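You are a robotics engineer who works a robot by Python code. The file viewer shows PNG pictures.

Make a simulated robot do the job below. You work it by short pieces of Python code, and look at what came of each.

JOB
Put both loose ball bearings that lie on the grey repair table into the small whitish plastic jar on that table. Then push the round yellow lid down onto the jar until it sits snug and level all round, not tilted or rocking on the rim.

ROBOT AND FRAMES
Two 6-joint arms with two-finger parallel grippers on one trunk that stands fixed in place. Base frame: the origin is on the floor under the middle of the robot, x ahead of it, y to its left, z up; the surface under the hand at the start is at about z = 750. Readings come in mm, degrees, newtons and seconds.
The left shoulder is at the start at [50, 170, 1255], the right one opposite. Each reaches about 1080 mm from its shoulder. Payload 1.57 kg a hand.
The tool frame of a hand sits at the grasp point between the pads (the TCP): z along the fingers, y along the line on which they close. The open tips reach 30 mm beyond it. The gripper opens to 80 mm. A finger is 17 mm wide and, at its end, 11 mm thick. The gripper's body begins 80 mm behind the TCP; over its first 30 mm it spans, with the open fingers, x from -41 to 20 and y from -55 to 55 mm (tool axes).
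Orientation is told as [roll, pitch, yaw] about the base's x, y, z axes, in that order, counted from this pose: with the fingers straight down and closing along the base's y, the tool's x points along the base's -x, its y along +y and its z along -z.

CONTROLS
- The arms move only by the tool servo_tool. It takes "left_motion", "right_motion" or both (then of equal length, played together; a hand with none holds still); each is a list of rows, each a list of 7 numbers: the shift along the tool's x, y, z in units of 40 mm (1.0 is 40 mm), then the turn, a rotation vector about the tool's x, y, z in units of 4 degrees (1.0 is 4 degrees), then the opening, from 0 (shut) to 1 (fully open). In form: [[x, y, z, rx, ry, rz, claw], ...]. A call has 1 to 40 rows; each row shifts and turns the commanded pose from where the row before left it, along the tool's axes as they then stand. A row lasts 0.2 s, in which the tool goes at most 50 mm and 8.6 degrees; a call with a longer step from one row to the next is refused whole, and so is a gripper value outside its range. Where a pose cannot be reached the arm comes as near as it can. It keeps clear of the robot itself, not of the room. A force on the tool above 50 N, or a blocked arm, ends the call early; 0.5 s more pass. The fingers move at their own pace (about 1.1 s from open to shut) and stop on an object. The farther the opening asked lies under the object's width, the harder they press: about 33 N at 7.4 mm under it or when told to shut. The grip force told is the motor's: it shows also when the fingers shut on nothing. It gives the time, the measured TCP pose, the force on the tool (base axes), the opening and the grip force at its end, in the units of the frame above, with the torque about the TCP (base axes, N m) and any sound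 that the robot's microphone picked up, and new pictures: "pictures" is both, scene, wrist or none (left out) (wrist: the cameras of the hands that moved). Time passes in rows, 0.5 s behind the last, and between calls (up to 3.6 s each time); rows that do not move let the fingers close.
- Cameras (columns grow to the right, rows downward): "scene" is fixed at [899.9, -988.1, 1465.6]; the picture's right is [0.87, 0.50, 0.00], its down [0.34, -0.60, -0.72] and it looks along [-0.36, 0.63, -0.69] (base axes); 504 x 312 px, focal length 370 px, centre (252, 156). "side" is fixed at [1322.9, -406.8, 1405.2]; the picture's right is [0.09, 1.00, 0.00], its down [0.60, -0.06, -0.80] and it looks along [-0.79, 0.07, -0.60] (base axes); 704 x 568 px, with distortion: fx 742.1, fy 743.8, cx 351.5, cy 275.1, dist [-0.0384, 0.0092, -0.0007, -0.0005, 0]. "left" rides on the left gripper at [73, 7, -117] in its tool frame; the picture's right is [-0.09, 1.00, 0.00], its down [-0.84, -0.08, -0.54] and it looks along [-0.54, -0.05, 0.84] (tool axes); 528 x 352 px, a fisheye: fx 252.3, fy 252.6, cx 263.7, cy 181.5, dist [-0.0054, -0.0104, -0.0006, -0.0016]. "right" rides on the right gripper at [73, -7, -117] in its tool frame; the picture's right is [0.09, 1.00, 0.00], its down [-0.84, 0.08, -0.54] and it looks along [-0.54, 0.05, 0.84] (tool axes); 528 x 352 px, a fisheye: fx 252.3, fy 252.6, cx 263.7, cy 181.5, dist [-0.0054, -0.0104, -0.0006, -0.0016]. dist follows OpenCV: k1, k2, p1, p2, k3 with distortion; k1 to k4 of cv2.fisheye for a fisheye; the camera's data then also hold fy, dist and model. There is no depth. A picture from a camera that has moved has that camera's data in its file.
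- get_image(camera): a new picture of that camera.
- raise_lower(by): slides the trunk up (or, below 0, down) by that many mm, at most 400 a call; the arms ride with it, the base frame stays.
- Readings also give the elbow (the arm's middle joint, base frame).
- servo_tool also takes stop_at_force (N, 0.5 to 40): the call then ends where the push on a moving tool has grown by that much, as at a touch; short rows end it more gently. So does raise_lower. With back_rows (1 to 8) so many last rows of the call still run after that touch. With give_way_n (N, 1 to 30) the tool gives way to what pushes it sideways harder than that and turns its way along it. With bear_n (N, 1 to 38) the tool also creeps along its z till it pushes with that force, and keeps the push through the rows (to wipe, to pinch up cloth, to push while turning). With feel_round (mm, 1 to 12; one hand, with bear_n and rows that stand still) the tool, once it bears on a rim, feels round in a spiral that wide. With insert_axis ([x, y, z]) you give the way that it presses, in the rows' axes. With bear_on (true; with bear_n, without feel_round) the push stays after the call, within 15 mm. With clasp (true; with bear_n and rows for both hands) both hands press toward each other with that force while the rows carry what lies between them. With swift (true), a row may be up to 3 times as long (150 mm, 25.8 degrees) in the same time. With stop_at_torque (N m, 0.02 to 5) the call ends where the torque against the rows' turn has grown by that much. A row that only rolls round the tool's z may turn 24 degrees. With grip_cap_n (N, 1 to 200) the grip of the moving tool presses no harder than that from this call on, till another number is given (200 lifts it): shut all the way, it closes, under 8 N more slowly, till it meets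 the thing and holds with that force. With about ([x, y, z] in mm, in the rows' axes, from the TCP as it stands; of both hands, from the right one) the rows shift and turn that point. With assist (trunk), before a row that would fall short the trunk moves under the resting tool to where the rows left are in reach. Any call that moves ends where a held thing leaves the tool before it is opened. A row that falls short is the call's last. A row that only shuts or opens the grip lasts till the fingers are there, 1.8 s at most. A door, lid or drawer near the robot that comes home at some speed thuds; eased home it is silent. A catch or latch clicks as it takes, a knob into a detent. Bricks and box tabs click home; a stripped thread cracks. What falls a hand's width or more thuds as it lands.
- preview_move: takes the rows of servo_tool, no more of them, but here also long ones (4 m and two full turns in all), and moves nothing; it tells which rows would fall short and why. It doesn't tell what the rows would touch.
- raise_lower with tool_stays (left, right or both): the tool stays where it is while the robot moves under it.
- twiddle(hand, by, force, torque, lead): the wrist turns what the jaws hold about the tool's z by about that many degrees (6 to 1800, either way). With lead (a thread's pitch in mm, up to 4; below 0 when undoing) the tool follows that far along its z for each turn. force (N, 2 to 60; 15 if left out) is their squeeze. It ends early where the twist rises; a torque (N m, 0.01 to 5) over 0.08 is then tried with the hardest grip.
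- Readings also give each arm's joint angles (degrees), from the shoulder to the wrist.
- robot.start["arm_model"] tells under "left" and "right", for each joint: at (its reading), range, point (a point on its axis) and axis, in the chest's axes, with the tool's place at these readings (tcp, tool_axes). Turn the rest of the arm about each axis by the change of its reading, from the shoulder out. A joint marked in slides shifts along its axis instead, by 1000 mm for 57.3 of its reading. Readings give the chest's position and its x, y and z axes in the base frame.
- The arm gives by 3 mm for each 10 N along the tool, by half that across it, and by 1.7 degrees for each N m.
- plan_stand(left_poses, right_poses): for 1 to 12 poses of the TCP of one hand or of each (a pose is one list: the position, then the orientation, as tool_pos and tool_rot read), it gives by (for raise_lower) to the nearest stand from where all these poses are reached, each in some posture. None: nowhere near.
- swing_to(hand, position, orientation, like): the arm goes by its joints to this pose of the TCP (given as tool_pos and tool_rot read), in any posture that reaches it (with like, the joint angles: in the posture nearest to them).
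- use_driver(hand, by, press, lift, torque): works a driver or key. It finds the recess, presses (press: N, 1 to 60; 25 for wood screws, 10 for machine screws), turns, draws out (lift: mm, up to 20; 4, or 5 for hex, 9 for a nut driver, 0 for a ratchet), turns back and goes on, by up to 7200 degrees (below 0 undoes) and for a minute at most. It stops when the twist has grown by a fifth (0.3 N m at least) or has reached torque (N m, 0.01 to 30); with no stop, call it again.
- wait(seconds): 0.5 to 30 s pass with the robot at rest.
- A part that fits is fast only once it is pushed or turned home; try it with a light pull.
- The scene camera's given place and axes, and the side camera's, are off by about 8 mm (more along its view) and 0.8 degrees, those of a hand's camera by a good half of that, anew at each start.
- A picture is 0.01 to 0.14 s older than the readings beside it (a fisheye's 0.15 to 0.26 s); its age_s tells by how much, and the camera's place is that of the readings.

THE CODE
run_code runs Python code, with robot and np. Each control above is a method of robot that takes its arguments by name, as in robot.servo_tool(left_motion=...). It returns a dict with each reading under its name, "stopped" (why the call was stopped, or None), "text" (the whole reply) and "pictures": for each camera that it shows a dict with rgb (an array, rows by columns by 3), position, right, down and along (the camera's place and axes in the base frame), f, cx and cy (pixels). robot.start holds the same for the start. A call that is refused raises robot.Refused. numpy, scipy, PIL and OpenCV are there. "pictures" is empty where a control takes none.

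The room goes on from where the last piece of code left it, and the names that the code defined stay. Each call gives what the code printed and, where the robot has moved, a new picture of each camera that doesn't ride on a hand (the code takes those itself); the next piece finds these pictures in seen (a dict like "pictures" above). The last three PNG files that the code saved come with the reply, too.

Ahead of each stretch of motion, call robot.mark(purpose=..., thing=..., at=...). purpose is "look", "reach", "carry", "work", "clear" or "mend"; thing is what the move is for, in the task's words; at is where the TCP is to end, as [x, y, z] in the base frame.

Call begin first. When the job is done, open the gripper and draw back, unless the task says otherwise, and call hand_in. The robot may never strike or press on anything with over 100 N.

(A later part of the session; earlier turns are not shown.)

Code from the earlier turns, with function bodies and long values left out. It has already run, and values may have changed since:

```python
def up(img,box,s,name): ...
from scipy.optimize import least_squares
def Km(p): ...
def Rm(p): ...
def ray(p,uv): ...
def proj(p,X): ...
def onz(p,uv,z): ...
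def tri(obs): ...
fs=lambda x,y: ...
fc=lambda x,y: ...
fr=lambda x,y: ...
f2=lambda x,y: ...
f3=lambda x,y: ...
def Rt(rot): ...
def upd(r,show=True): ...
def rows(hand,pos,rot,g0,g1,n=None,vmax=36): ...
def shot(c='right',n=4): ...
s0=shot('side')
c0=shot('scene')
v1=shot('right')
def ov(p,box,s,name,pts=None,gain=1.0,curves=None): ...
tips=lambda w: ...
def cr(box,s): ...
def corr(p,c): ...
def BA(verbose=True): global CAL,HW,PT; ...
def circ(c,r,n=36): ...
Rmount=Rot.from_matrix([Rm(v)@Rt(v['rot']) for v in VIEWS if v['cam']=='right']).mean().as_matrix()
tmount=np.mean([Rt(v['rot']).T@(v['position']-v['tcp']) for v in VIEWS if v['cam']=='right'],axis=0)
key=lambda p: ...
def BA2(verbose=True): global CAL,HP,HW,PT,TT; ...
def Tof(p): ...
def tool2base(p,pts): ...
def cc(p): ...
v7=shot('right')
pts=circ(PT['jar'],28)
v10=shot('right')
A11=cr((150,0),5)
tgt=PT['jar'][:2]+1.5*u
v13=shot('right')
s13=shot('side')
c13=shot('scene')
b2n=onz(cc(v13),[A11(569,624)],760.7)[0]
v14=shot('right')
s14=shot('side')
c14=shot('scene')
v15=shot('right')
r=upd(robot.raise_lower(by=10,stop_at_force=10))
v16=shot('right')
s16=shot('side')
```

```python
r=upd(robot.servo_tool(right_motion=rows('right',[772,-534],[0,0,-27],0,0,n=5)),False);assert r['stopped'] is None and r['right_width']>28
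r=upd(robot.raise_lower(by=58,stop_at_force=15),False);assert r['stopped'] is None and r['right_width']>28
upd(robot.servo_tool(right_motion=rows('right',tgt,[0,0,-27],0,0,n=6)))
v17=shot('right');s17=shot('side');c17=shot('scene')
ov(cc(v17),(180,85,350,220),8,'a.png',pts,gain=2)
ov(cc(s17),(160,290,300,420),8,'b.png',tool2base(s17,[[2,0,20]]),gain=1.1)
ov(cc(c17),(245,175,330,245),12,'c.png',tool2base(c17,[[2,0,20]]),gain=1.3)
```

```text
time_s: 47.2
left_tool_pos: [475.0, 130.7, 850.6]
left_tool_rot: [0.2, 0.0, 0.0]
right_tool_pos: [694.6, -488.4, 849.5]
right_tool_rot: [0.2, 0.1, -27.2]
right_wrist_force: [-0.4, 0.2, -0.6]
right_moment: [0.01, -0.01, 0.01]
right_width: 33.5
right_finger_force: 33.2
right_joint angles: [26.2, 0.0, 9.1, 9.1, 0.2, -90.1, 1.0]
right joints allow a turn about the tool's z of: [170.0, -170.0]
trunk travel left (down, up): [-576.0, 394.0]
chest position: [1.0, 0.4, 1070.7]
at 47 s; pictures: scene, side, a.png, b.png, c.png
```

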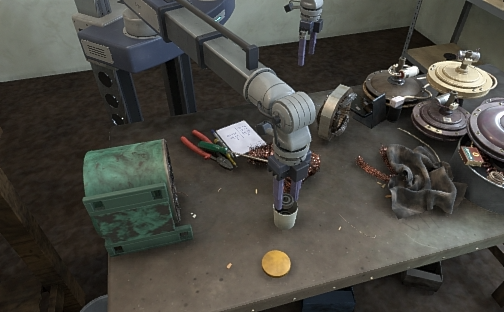

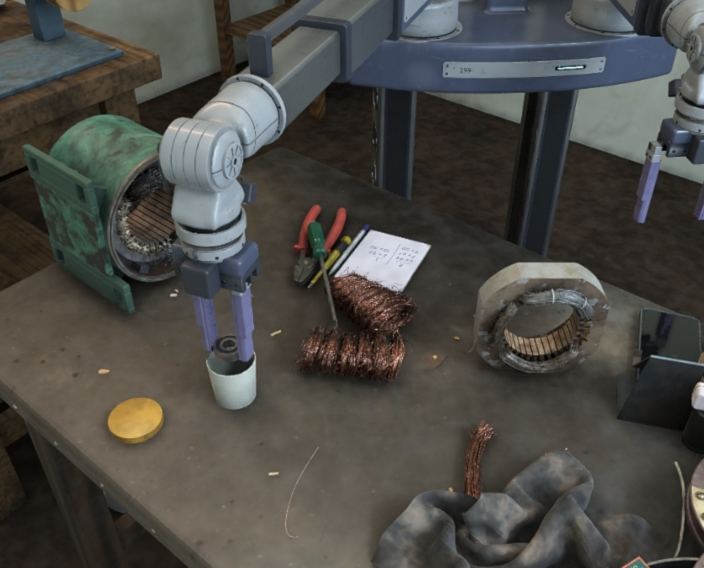

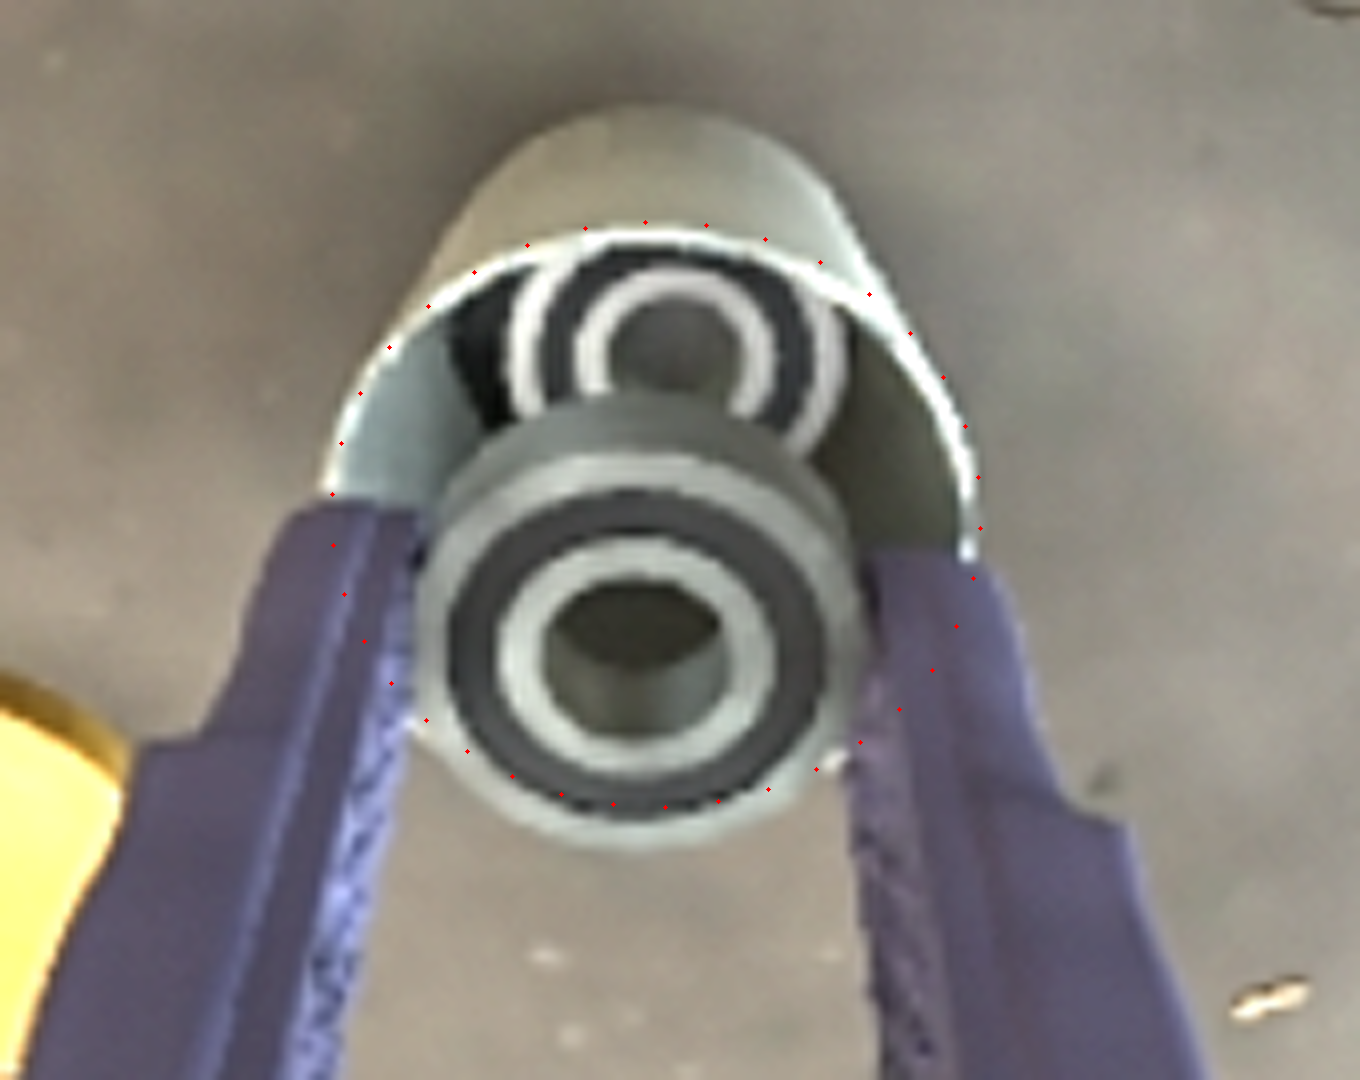

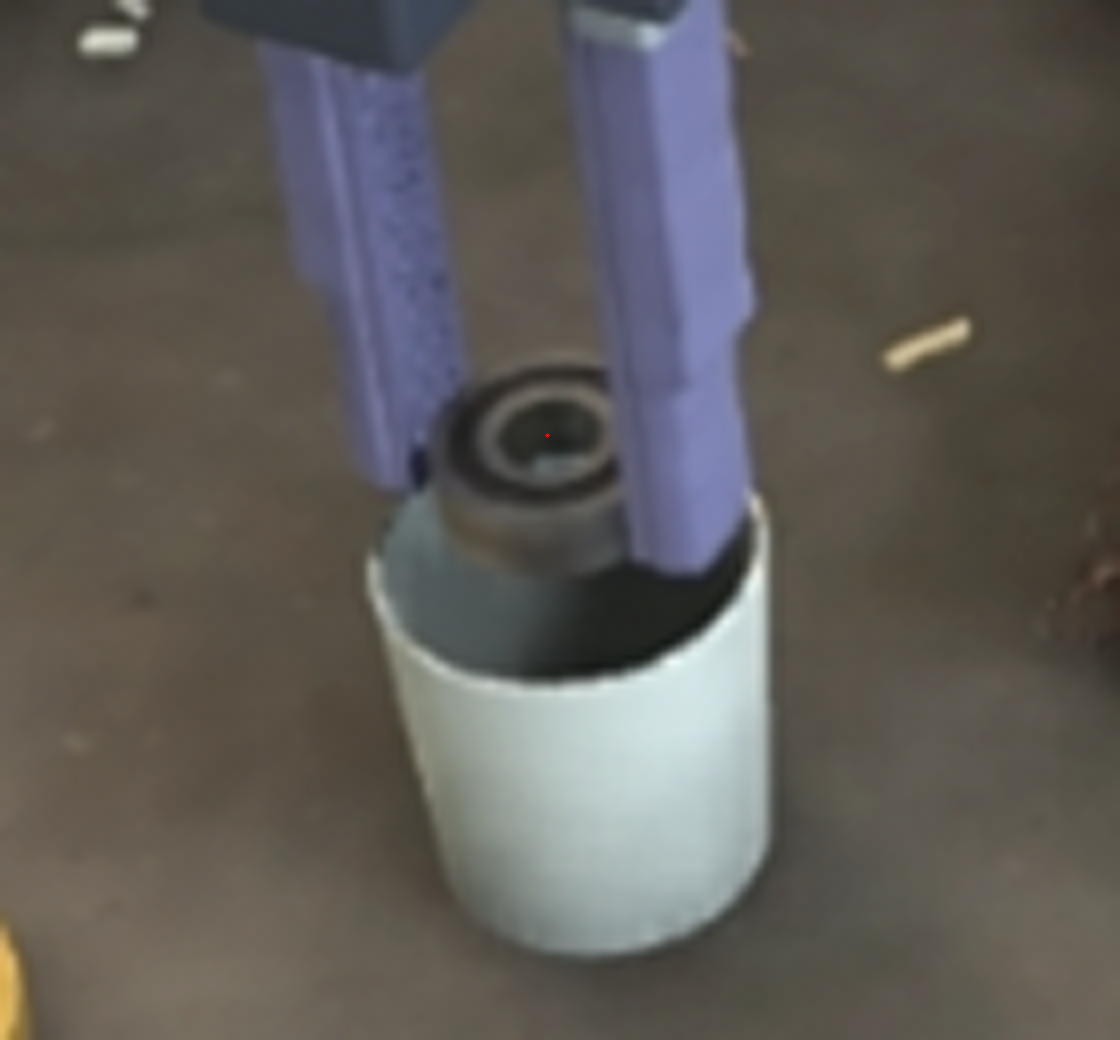

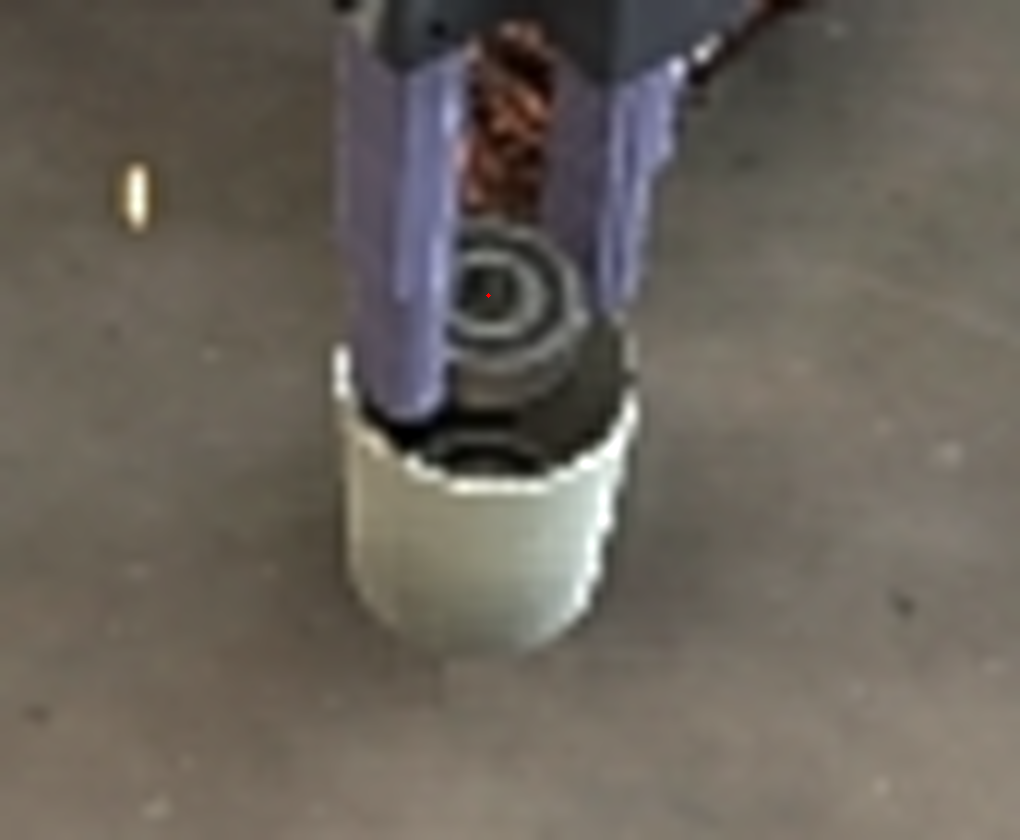

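```python
r=upd(robot.raise_lower(by=-9.5,stop_at_force=3),False);print(r['stopped'],r['right_tool_pos'])
robot.mark(purpose='clear',thing='second ball bearing',at=[*tgt,841])
upd(robot.servo_tool(right_motion=[[0,0,0,0,0,0,0.75]]))
v18=shot('right');s18=shot('side');c18=shot('scene')
ov(cc(v18),(180,85,350,220),8,'a.png',pts,gain=1.6)
ov(cc(s18),(160,290,300,420),8,'b.png',pts,gain=1.1)
ov(cc(c18),(245,175,330,245),12,'c.png',pts,gain=1.3)
```

```text
None [694.9, -488.4, 840.7]
time_s: 49.6
left_tool_pos: [474.1, 132.9, 840.9]
left_tool_rot: [0.2, 0.0, 0.0]
right_tool_pos: [695.0, -488.4, 840.7]
right_tool_rot: [0.2, 0.3, -27.2]
right_wrist_force: [-1.1, 0.2, -0.2]
right_mean force: [-0.35, 0.18, -0.11]
right_moment: [0.0, 0.01, 0.0]
right_width: 60.1
right_finger_force: 0.1
right_joint angles: [26.2, 0.0, 9.1, 9.1, 0.2, -90.1, 1.0]
right joints allow a turn about the tool's z of: [170.0, -170.0]
trunk travel left (down, up): [-566.0, 404.0]
chest position: [1.9, -1.0, 1061.4]
at 50 s; pictures: scene, side, a.png, b.png, c.png
```

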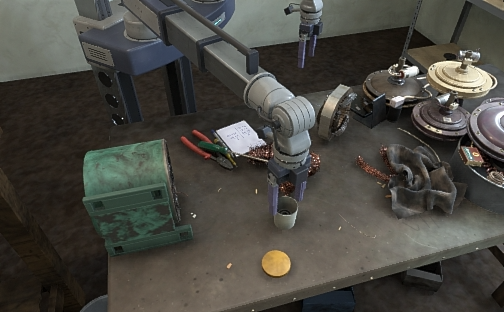

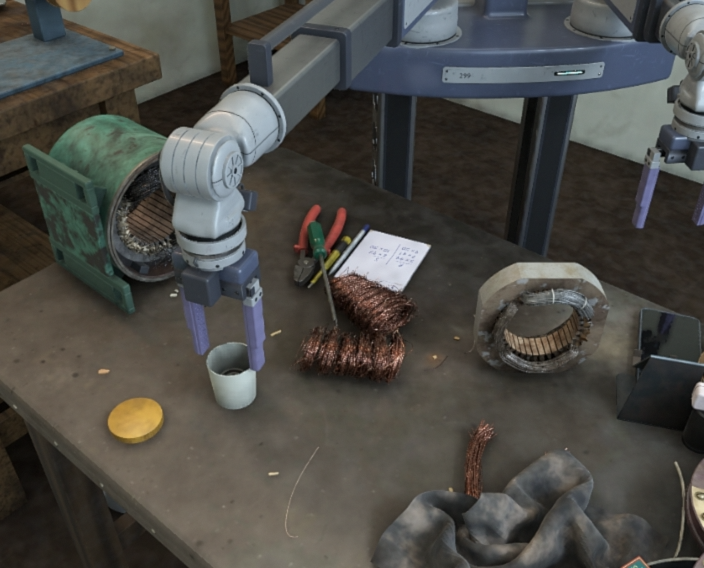

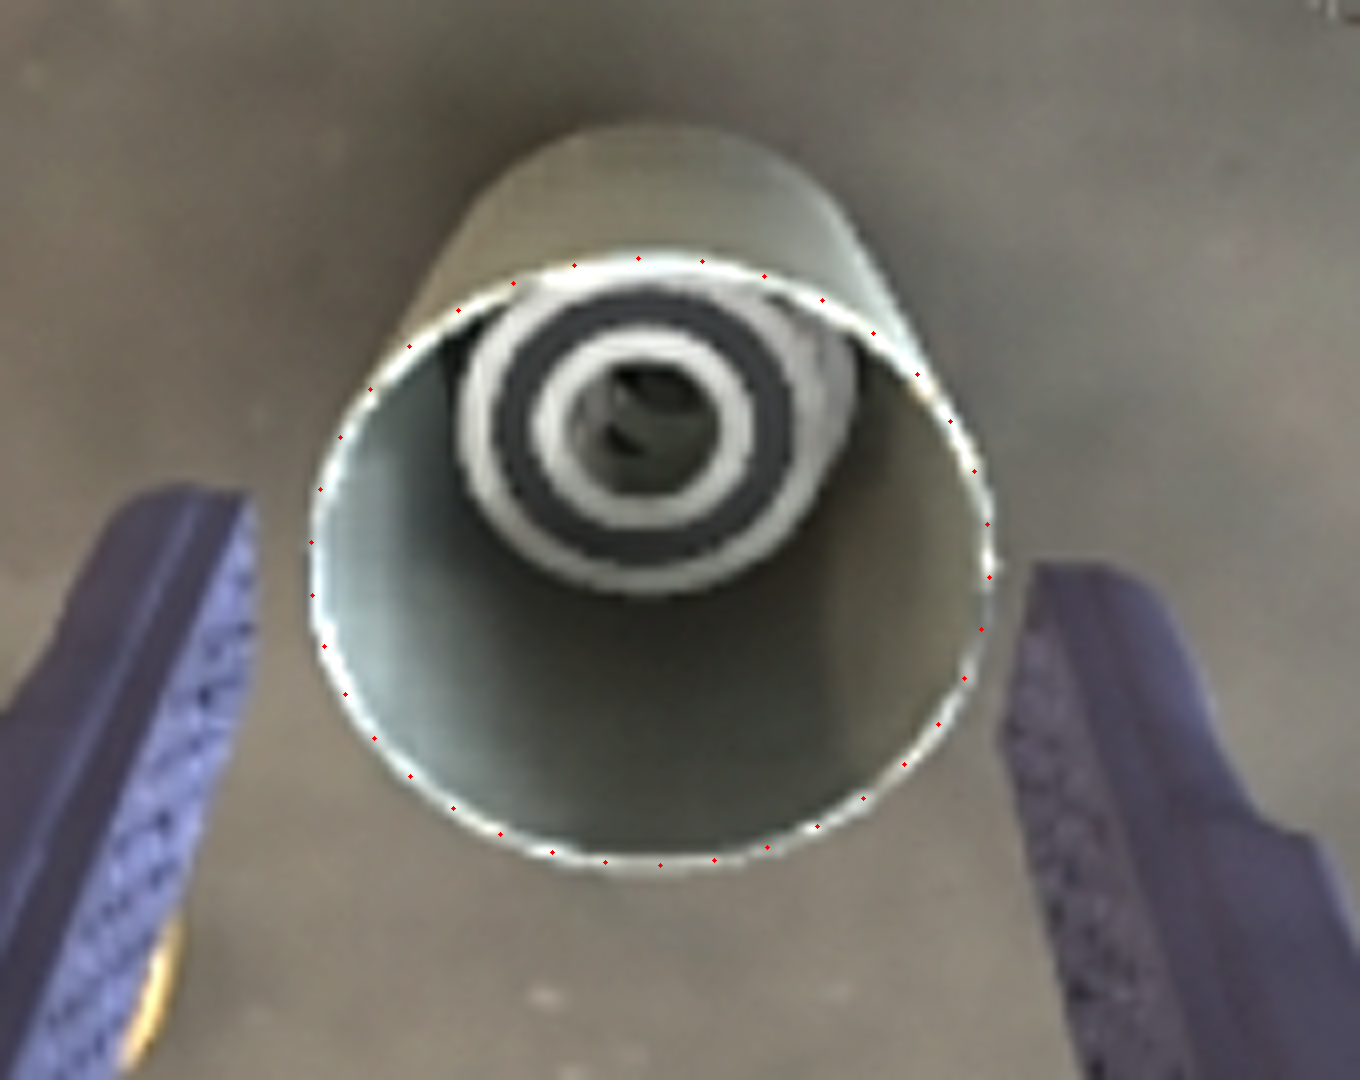

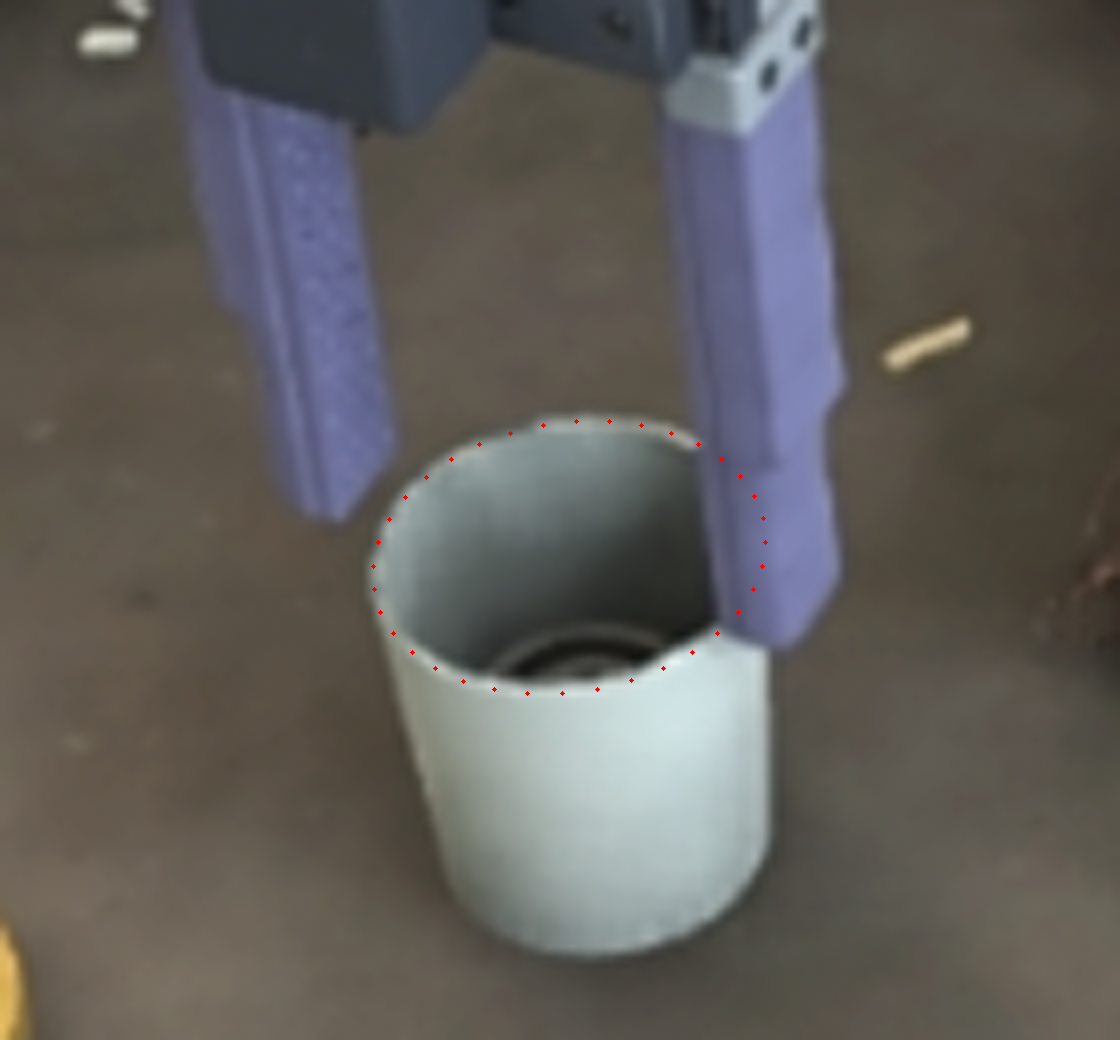

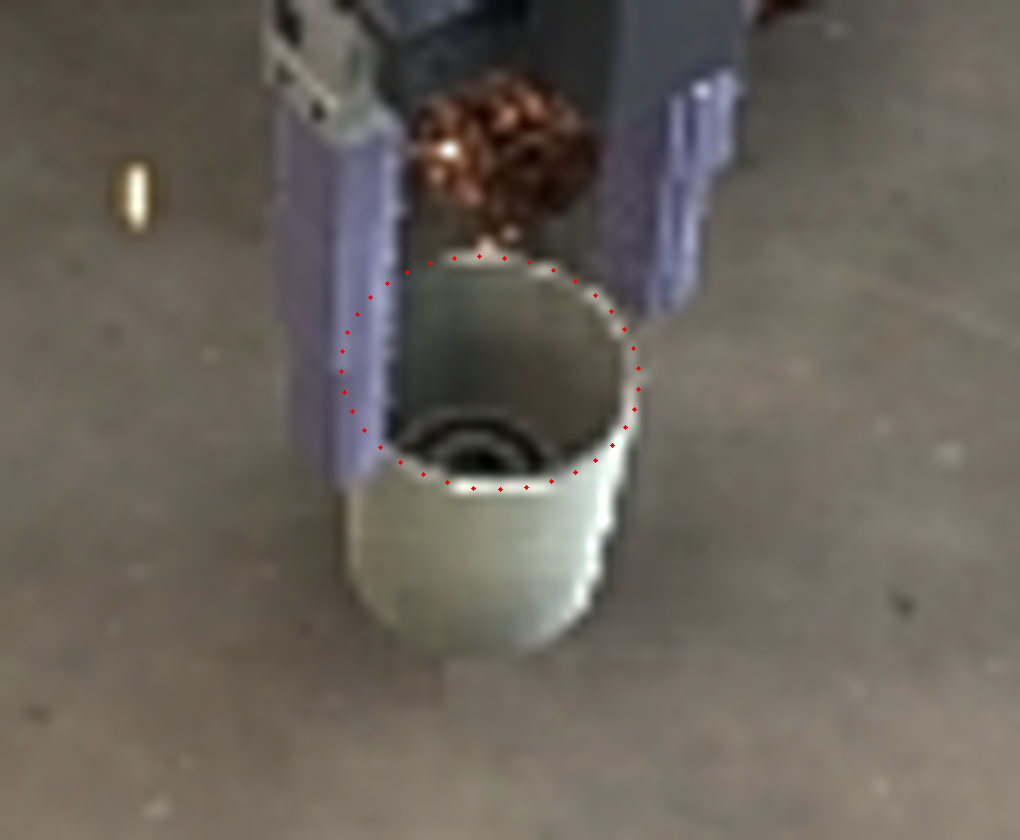

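```python
lid=PT['lid']
robot.mark(purpose='reach',thing='round yellow lid',at=[lid[0],lid[1],780.5])
upd(robot.raise_lower(by=10),False)
upd(robot.servo_tool(right_motion=rows('right',lid[:2],[0,0,-27],1,1,n=7)))
v19=shot('right');s19=shot('side');c19=shot('scene')
upd(robot.raise_lower(by=-52),False)
upd(robot.wait(seconds=0.5))
v20=shot('right');s20=shot('side',8);c20=shot('scene',8)
ov(cc(v20),(160,85,360,220),7,'a.png',np.r_[circ(lid,30.7),circ([*tool2base(v20,[0,0,25])[:2],758.5],3,8),[lid]],gain=1.2)
ov(cc(s20),(80,325,275,460),7,'b.png',np.r_[pts,circ(lid,30.7),tool2base(s20,tips(83))],gain=1.1)
```

```text
time_s: 52.1
left_tool_pos: [476.0, 131.4, 850.5]
left_tool_rot: [0.2, 0.0, 0.0]
right_tool_pos: [729.9, -599.5, 849.6]
right_tool_rot: [0.1, -0.1, -26.8]
right_wrist_force: [0.8, -0.1, 0.0]
right_moment: [0.01, 0.0, -0.03]
right_width: 80.3
right_finger_force: 0.0
right_joint angles: [32.3, 0.0, 11.6, 11.6, 0.1, -89.9, -5.5]
right joints allow a turn about the tool's z of: [170.0, -160.0]
trunk travel left (down, up): [-576.0, 394.0]
chest position: [-0.3, -0.7, 1070.1]
time_s: 53.8
left_tool_pos: [474.2, 130.6, 797.5]
left_tool_rot: [0.2, 0.0, 0.0]
right_tool_pos: [731.9, -599.3, 797.3]
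right_tool_rot: [0.0, -0.1, -26.8]
right_wrist_force: [0.1, 0.8, -0.5]
right_mean force: [0.44, -0.02, -0.42]
right_moment: [0.01, 0.02, 0.0]
right_width: 80.3
right_finger_force: 0.0
right_joint angles: [32.2, 0.0, 11.6, 11.6, 0.0, -89.9, -5.5]
trunk travel left (down, up): [-524.0, 446.0]
chest position: [0.5, -0.1, 1018.2]
at 54 s; pictures: scene, side, a.png, b.png
```

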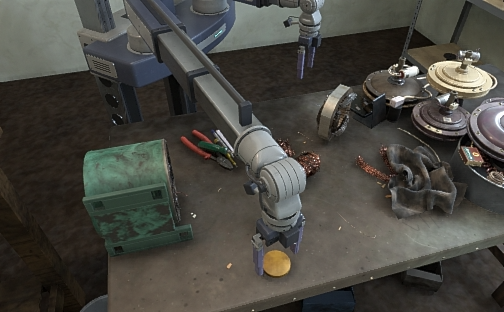

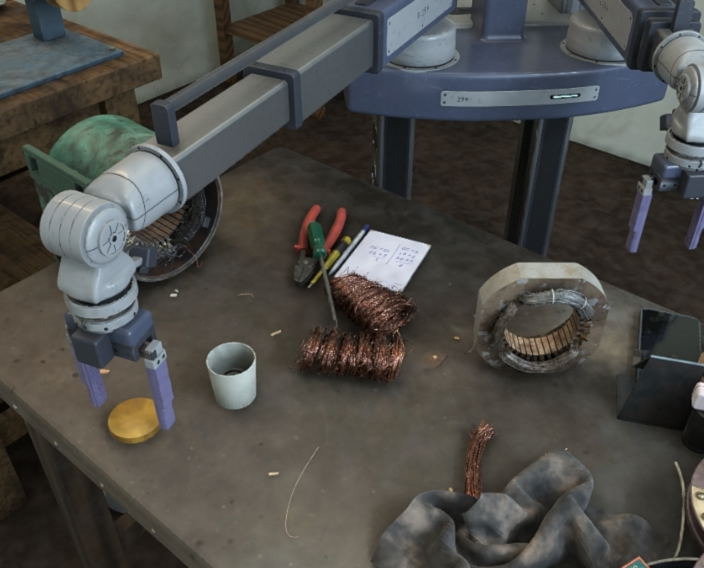

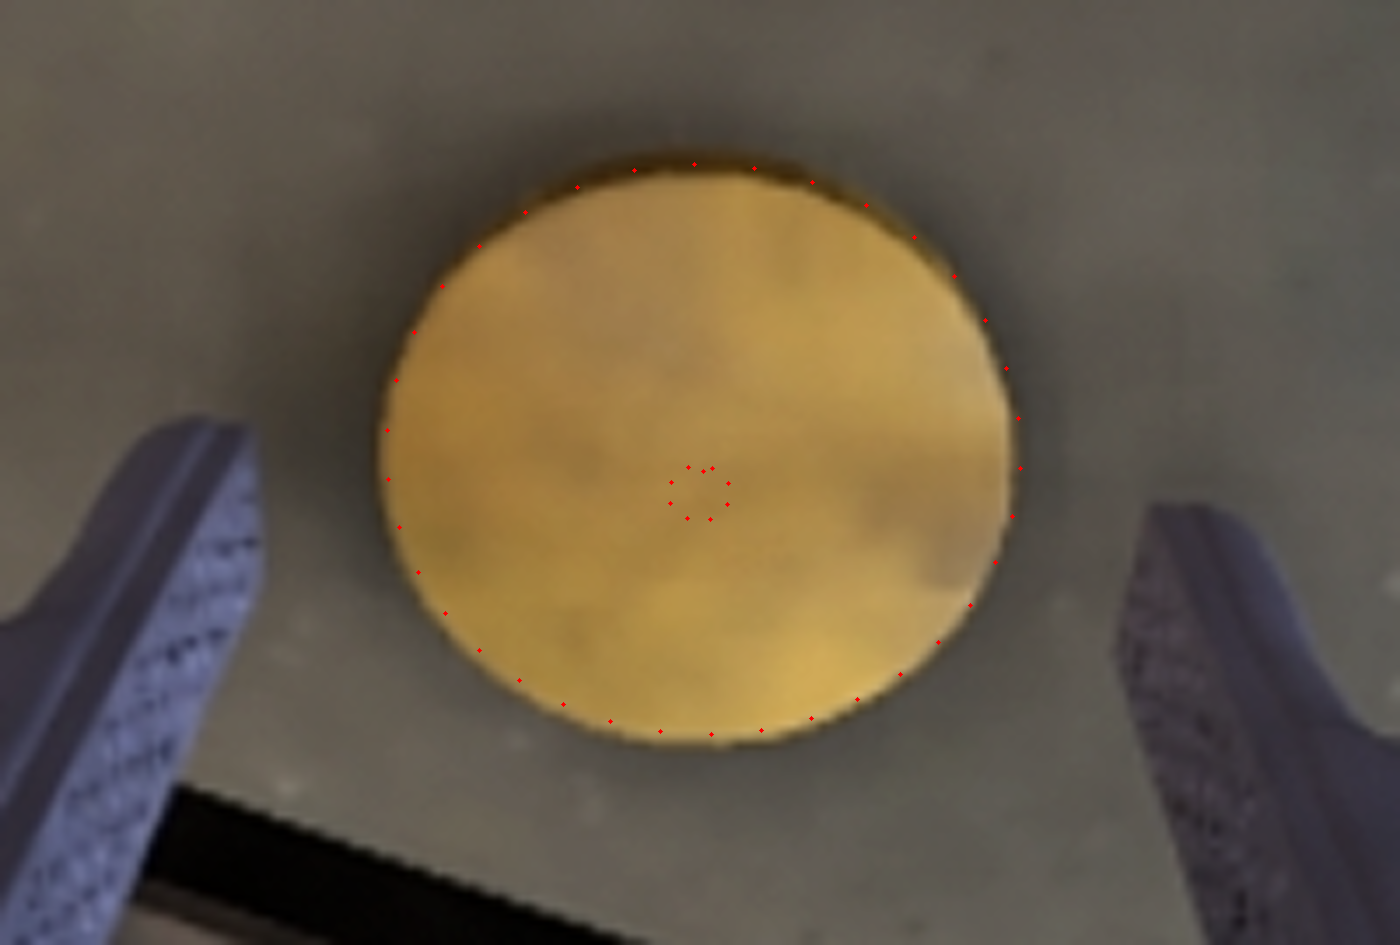

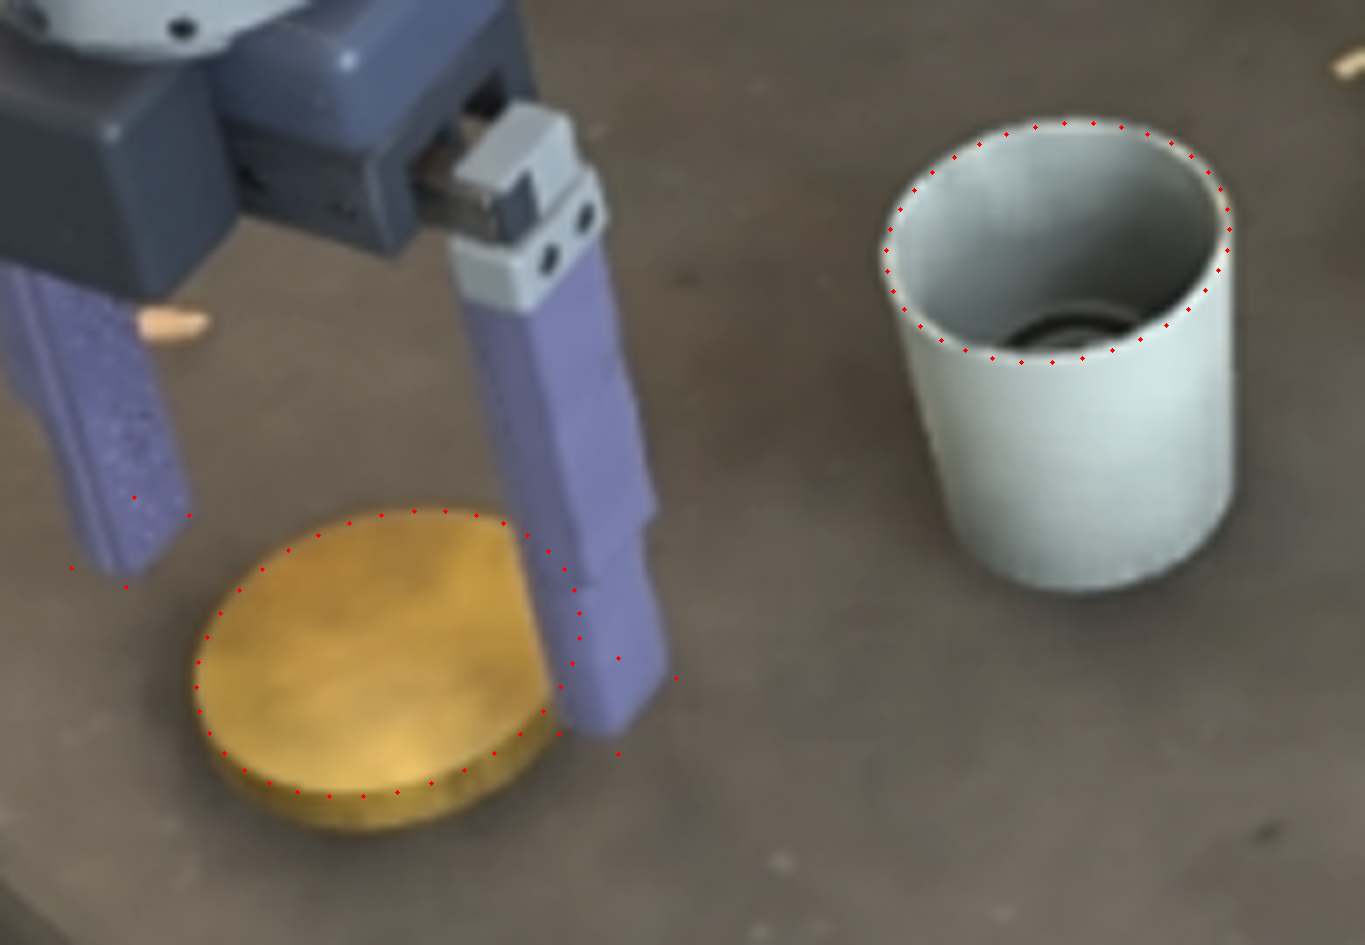

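```python
from scipy.ndimage import map_coordinates, gaussian_filter1d
def toolcam(p):
    q=dict(p);q['position']=tmount.copy();q['right'],q['down'],q['along']=Rmount
    return corr(q,CAL['right'])
def edges(q,c,r,mode='yellow',angs=None,span=4,chan=None):
    im=q['rgb'].astype(float)
    f=(im[...,0]) if mode=='yellow' else im.mean(2)
    if chan is not None: f=chan(im)
    if angs is None: angs=np.arange(0,360,5)
    out=[];A_=[]
    t=np.arange(-span,span+.01,.1)
    for a in np.radians(angs):
        d=np.array([np.cos(a),np.sin(a),0]);e=np.array([-np.sin(a),np.cos(a),0])
        p0,p1,p2=proj(q,[c+r*d,c+r*d+e,c+(r+1)*d]);tg=(p1-p0)/np.linalg.norm(p1-p0);n=np.array([tg[1],-tg[0]]);n*=np.sign(n@(p2-p0))
        pr=np.mean([map_coordinates(f,[(p0[1]+n[1]*t+k*tg[1]),(p0[0]+n[0]*t+k*tg[0])],order=1) for k in(-1,-.5,0,.5,1)],axis=0)
        gq=-gaussian_filter1d(pr,6,order=2,mode='nearest') if mode=='ridge' else (gaussian_filter1d(pr,6,order=1,mode='nearest') if mode=='rise' else -gaussian_filter1d(pr,6,order=1,mode='nearest'))
        i=np.argmax(gq)
        if 3<i<len(t)-4: out.append(p0+n*t[i]);A_.append(a)
    return np.array(out)
def fitc(q,c,r,mode='yellow',angs=None,span=4,fixr=False,chan=None):
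    c=np.array(c,float)
    for it in range(3):
        uv=edges(q,c,r,mode,angs,span if it==0 else min(span,2.5),chan);X=onz(q,uv,c[2])
        s=least_squares(lambda x:np.linalg.norm(X[:,:2]-x[:2],axis=1)-(r if fixr else x[2]),[c[0],c[1],r],loss='cauchy',f_scale=.3)
        c[:2]=s.x[:2];r=r if fixr else s.x[2]
    return c.round(2),round(r,2),round(np.median(np.abs(s.fun)),2),len(uv)
print('lid side',fitc(cc(s0),lid,30.7),'scene',fitc(cc(c0),lid,30.7,span=2))
print('lid hand',fitc(cc(v20),lid,30.7),tool2base(v20,[0,0,25]))
print('lid hand tool',fitc(toolcam(v20),[1.5,0,39.2],30.7))
print('lid hand',fitc(cc(v19),lid,30.7),tool2base(v19,[0,0,25]))
print('lid hand',fitc(cc(v13),lid,30.7))
for nm,p in [('s0',s0),('s20',s20),('c0',c0),('c16',c14),('v10',v10),('v18',v18),('v1',v1),('v7',v7)]:
    print('jar',nm,fitc(cc(p),PT['jar'],28,'ridge',span=3))
```

```text
lid side (array([ 728.72, -598.57,  758.51]), np.float64(30.53), np.float64(0.01), 72) scene (array([ 728.98, -598.01,  758.51]), np.float64(30.47), np.float64(0.1), 72)
lid hand (array([ 730.24, -598.97,  758.51]), np.float64(30.75), np.float64(0.08), 72) [ 731.60237645 -599.20327648  772.54898618]
lid hand tool (array([ 1.27, -0.4 , 39.2 ]), np.float64(30.77), np.float64(0.07), 72)
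lid hand (array([ 729.05, -602.27,  758.51]), np.float64(30.71), np.float64(0.07), 72) [ 729.56831998 -598.47270513  824.40553858]
lid hand (array([ 729.27, -598.09,  758.51]), np.float64(30.62), np.float64(0.11), 72)
jar s0 (array([ 694.12, -485.72,  807.44]), np.float64(27.46), np.float64(0.12), 72)
jar s20 (array([ 694.18, -485.7 ,  807.44]), np.float64(27.45), np.float64(0.12), 72)
jar c0 (array([ 694.21, -485.97,  807.44]), np.float64(27.37), np.float64(0.25), 72)
jar c16 (array([ 694.2 , -486.02,  807.44]), np.float64(27.39), np.float64(0.25), 62)
jar v10 (array([ 695.  , -485.77,  807.44]), np.float64(27.81), np.float64(0.11), 70)
jar v18 (array([ 694.37, -485.61,  807.44]), np.float64(27.8), np.float64(0.09), 72)
jar v1 (array([ 695.27, -485.72,  807.44]), np.float64(27.68), np.float64(0.15), 72)
jar v7 (array([ 694.94, -485.58,  807.44]), np.float64(27.72), np.float64(0.16), 65)
at 54 s; pictures: none, as the robot has not moved
```

```python
upd(robot.servo_tool(right_motion=[[1.3/40,-.3/40,0,0,0,0,1]]),False)
r=upd(robot.raise_lower(by=-18.2,stop_at_force=3))
if r['right_wrist_force'][2]>1.8: upd(robot.raise_lower(by=0.8),False)
r=upd(robot.servo_tool(right_motion=[[0,0,0,0,0,0,0]],grip_cap_n=30))
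v21=shot('right');s21=shot('side');c21=shot('scene')
print(fitc(toolcam(v21),[0,0,21.8],30.7,angs=np.r_[-60:65:5,120:245:5]))
ov(cc(v21),(160,85,360,220),7,'a.png',tool2base(v21,circ([0,0,21.8],30.7)),gain=1.2)
ov(cc(s21),(80,325,275,460),7,'b.png',np.r_[circ(lid,30.7)],gain=1.1)
```

```text
time_s: 55.9
left_tool_pos: [475.9, 130.8, 779.9]
left_tool_rot: [0.2, 0.0, 0.0]
right_tool_pos: [730.1, -599.3, 780.6]
right_tool_rot: [0.0, -0.1, -26.8]
right_wrist_force: [1.3, 0.2, 1.0]
right_moment: [-0.05, 0.02, 0.01]
right_width: 80.2
right_finger_force: 0.0
right_joint angles: [32.3, 0.0, 11.5, 11.5, 0.0, -89.9, -5.5]
trunk travel left (down, up): [-506.0, 464.0]
chest position: [0.7, -0.0, 1001.1]
time_s: 57.0
left_tool_pos: [476.0, 130.7, 779.9]
left_tool_rot: [0.2, 0.0, 0.0]
right_tool_pos: [729.8, -599.1, 780.6]
right_tool_rot: [0.0, 0.0, -26.8]
right_wrist_force: [0.3, -1.6, 1.0]
right_mean force: [0.19, -0.15, 0.96]
right_moment: [0.04, -0.01, -0.03]
right_width: 62.8
right_finger_force: 32.5
right_joint angles: [32.2, 0.0, 11.5, 11.5, 0.0, -90.0, -5.5]
right joints allow a turn about the tool's z of: [170.0, -160.0]
trunk travel left (down, up): [-506.0, 464.0]
chest position: [0.8, -0.1, 1001.2]
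(array([-7.30e-01,  1.00e-02,  2.18e+01]), np.float64(30.98), np.float64(0.07), 50)
at 57 s; pictures: scene, side, a.png, b.png
```

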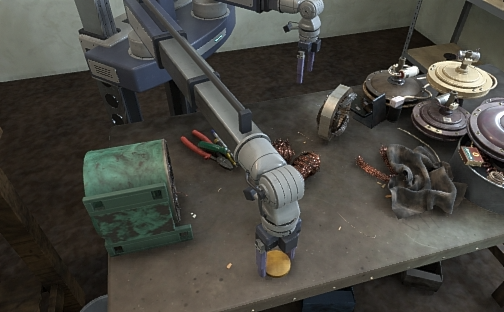

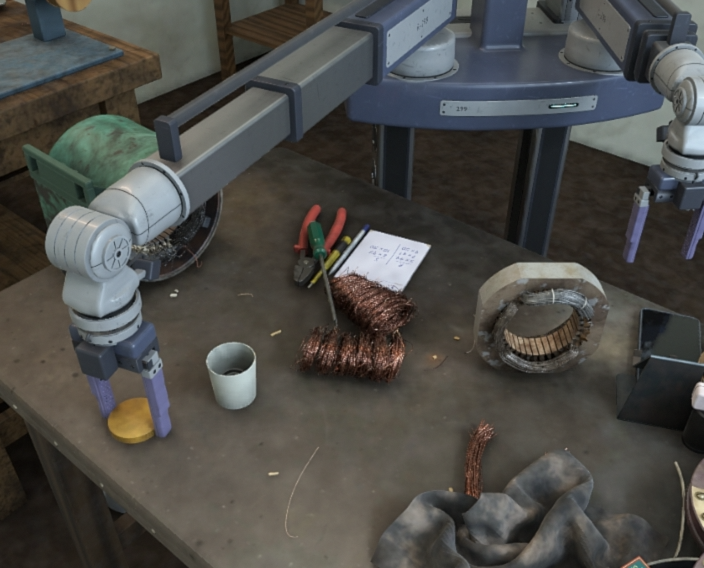

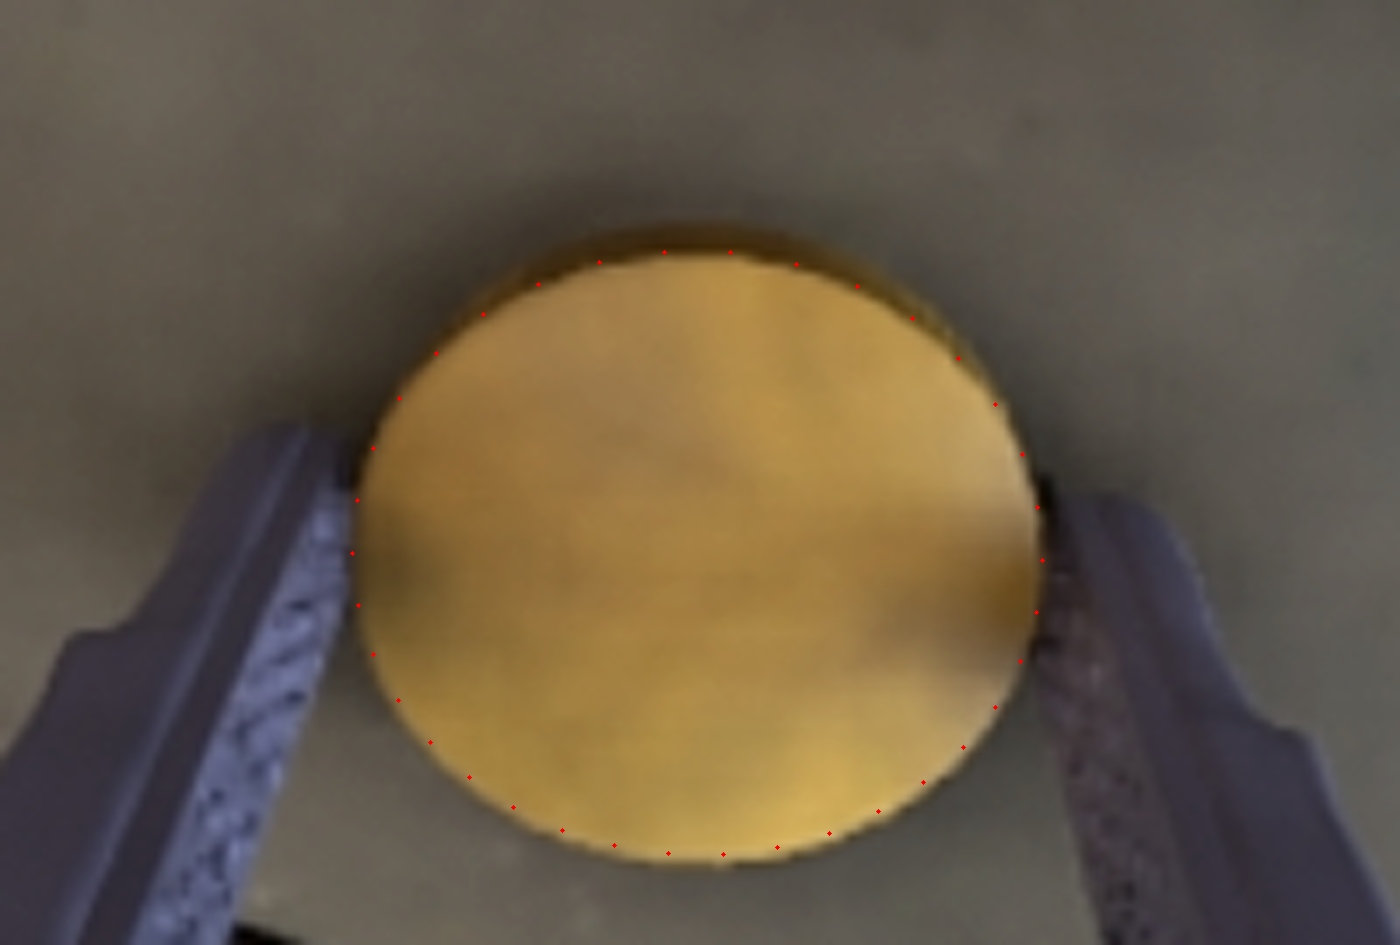

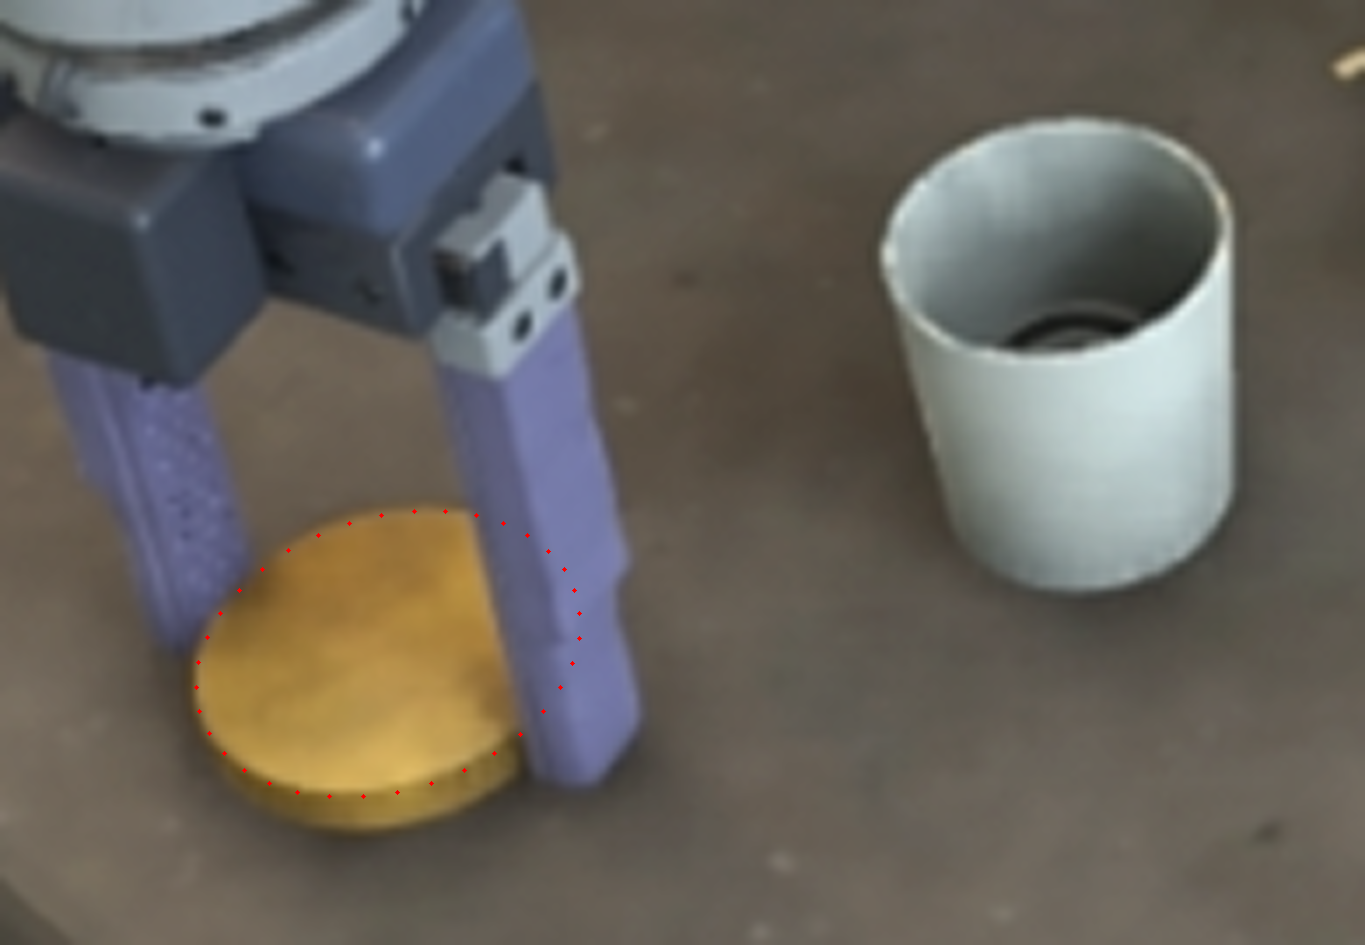

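```python
JC=np.array([694.3,-485.8,807.44])
tl=np.array([730.,-599.2])+JC[:2]-[729.2,-598.5]
robot.mark(purpose='carry',thing='round yellow lid, onto the jar',at=[*tl,838])
r=upd(robot.raise_lower(by=67,stop_at_force=15),False);print(r['stopped'],r['right_width']);assert r['stopped'] is None and r['right_width']>58
v22=shot('right');f=fitc(toolcam(v22),[0,0,21.8],30.7,angs=np.r_[-60:65:5,120:245:5]);print(f)
assert abs(f[0][0]+.73)<1 and abs(f[1]-30.98)<.5
upd(robot.servo_tool(right_motion=rows('right',tl,None,0,0,n=8)+[[0,0,0,0,0,0,0]]))
v23=shot('right',8);s23=shot('side',8);c23=shot('scene',8)
print(fitc(toolcam(v23),[0,0,21.8],30.7,angs=np.r_[-60:65:5,120:245:5]))
L=tool2base(v23,[-.5,0,21.5]);print(L)
pp=np.r_[circ(L,30.7),circ(JC,28.3)]
ov(cc(v23),(160,85,360,220),7,'a.png',pp,gain=1.4)
ov(cc(s23),(160,290,300,420),8,'b.png',pp,gain=1.1)
ov(cc(c23),(245,175,330,245),12,'c.png',pp,gain=1.3)
```

```text
None 62.8
(array([-0.87,  0.04, 21.8 ]), np.float64(31.02), np.float64(0.08), 50)
time_s: 63.8
left_tool_pos: [475.0, 132.2, 847.6]
left_tool_rot: [0.2, 0.0, 0.0]
right_tool_pos: [695.0, -487.6, 846.1]
right_tool_rot: [-0.1, 0.0, -26.8]
right_wrist_force: [0.2, 0.0, -0.4]
right_moment: [0.04, -0.02, -0.01]
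right_width: 62.8
right_finger_force: 33.6
right_joint angles: [26.1, 0.0, 9.1, 9.1, 0.0, -90.0, 0.7]
right joints allow a turn about the tool's z of: [170.0, -170.0]
trunk travel left (down, up): [-573.0, 397.0]
chest position: [-0.2, -1.5, 1067.4]
(array([-0.77,  0.07, 21.8 ]), np.float64(30.95), np.float64(0.08), 50)
[ 695.40494315 -487.83790772  825.22898312]
at 64 s; pictures: scene, side, a.png, b.png, c.png
```

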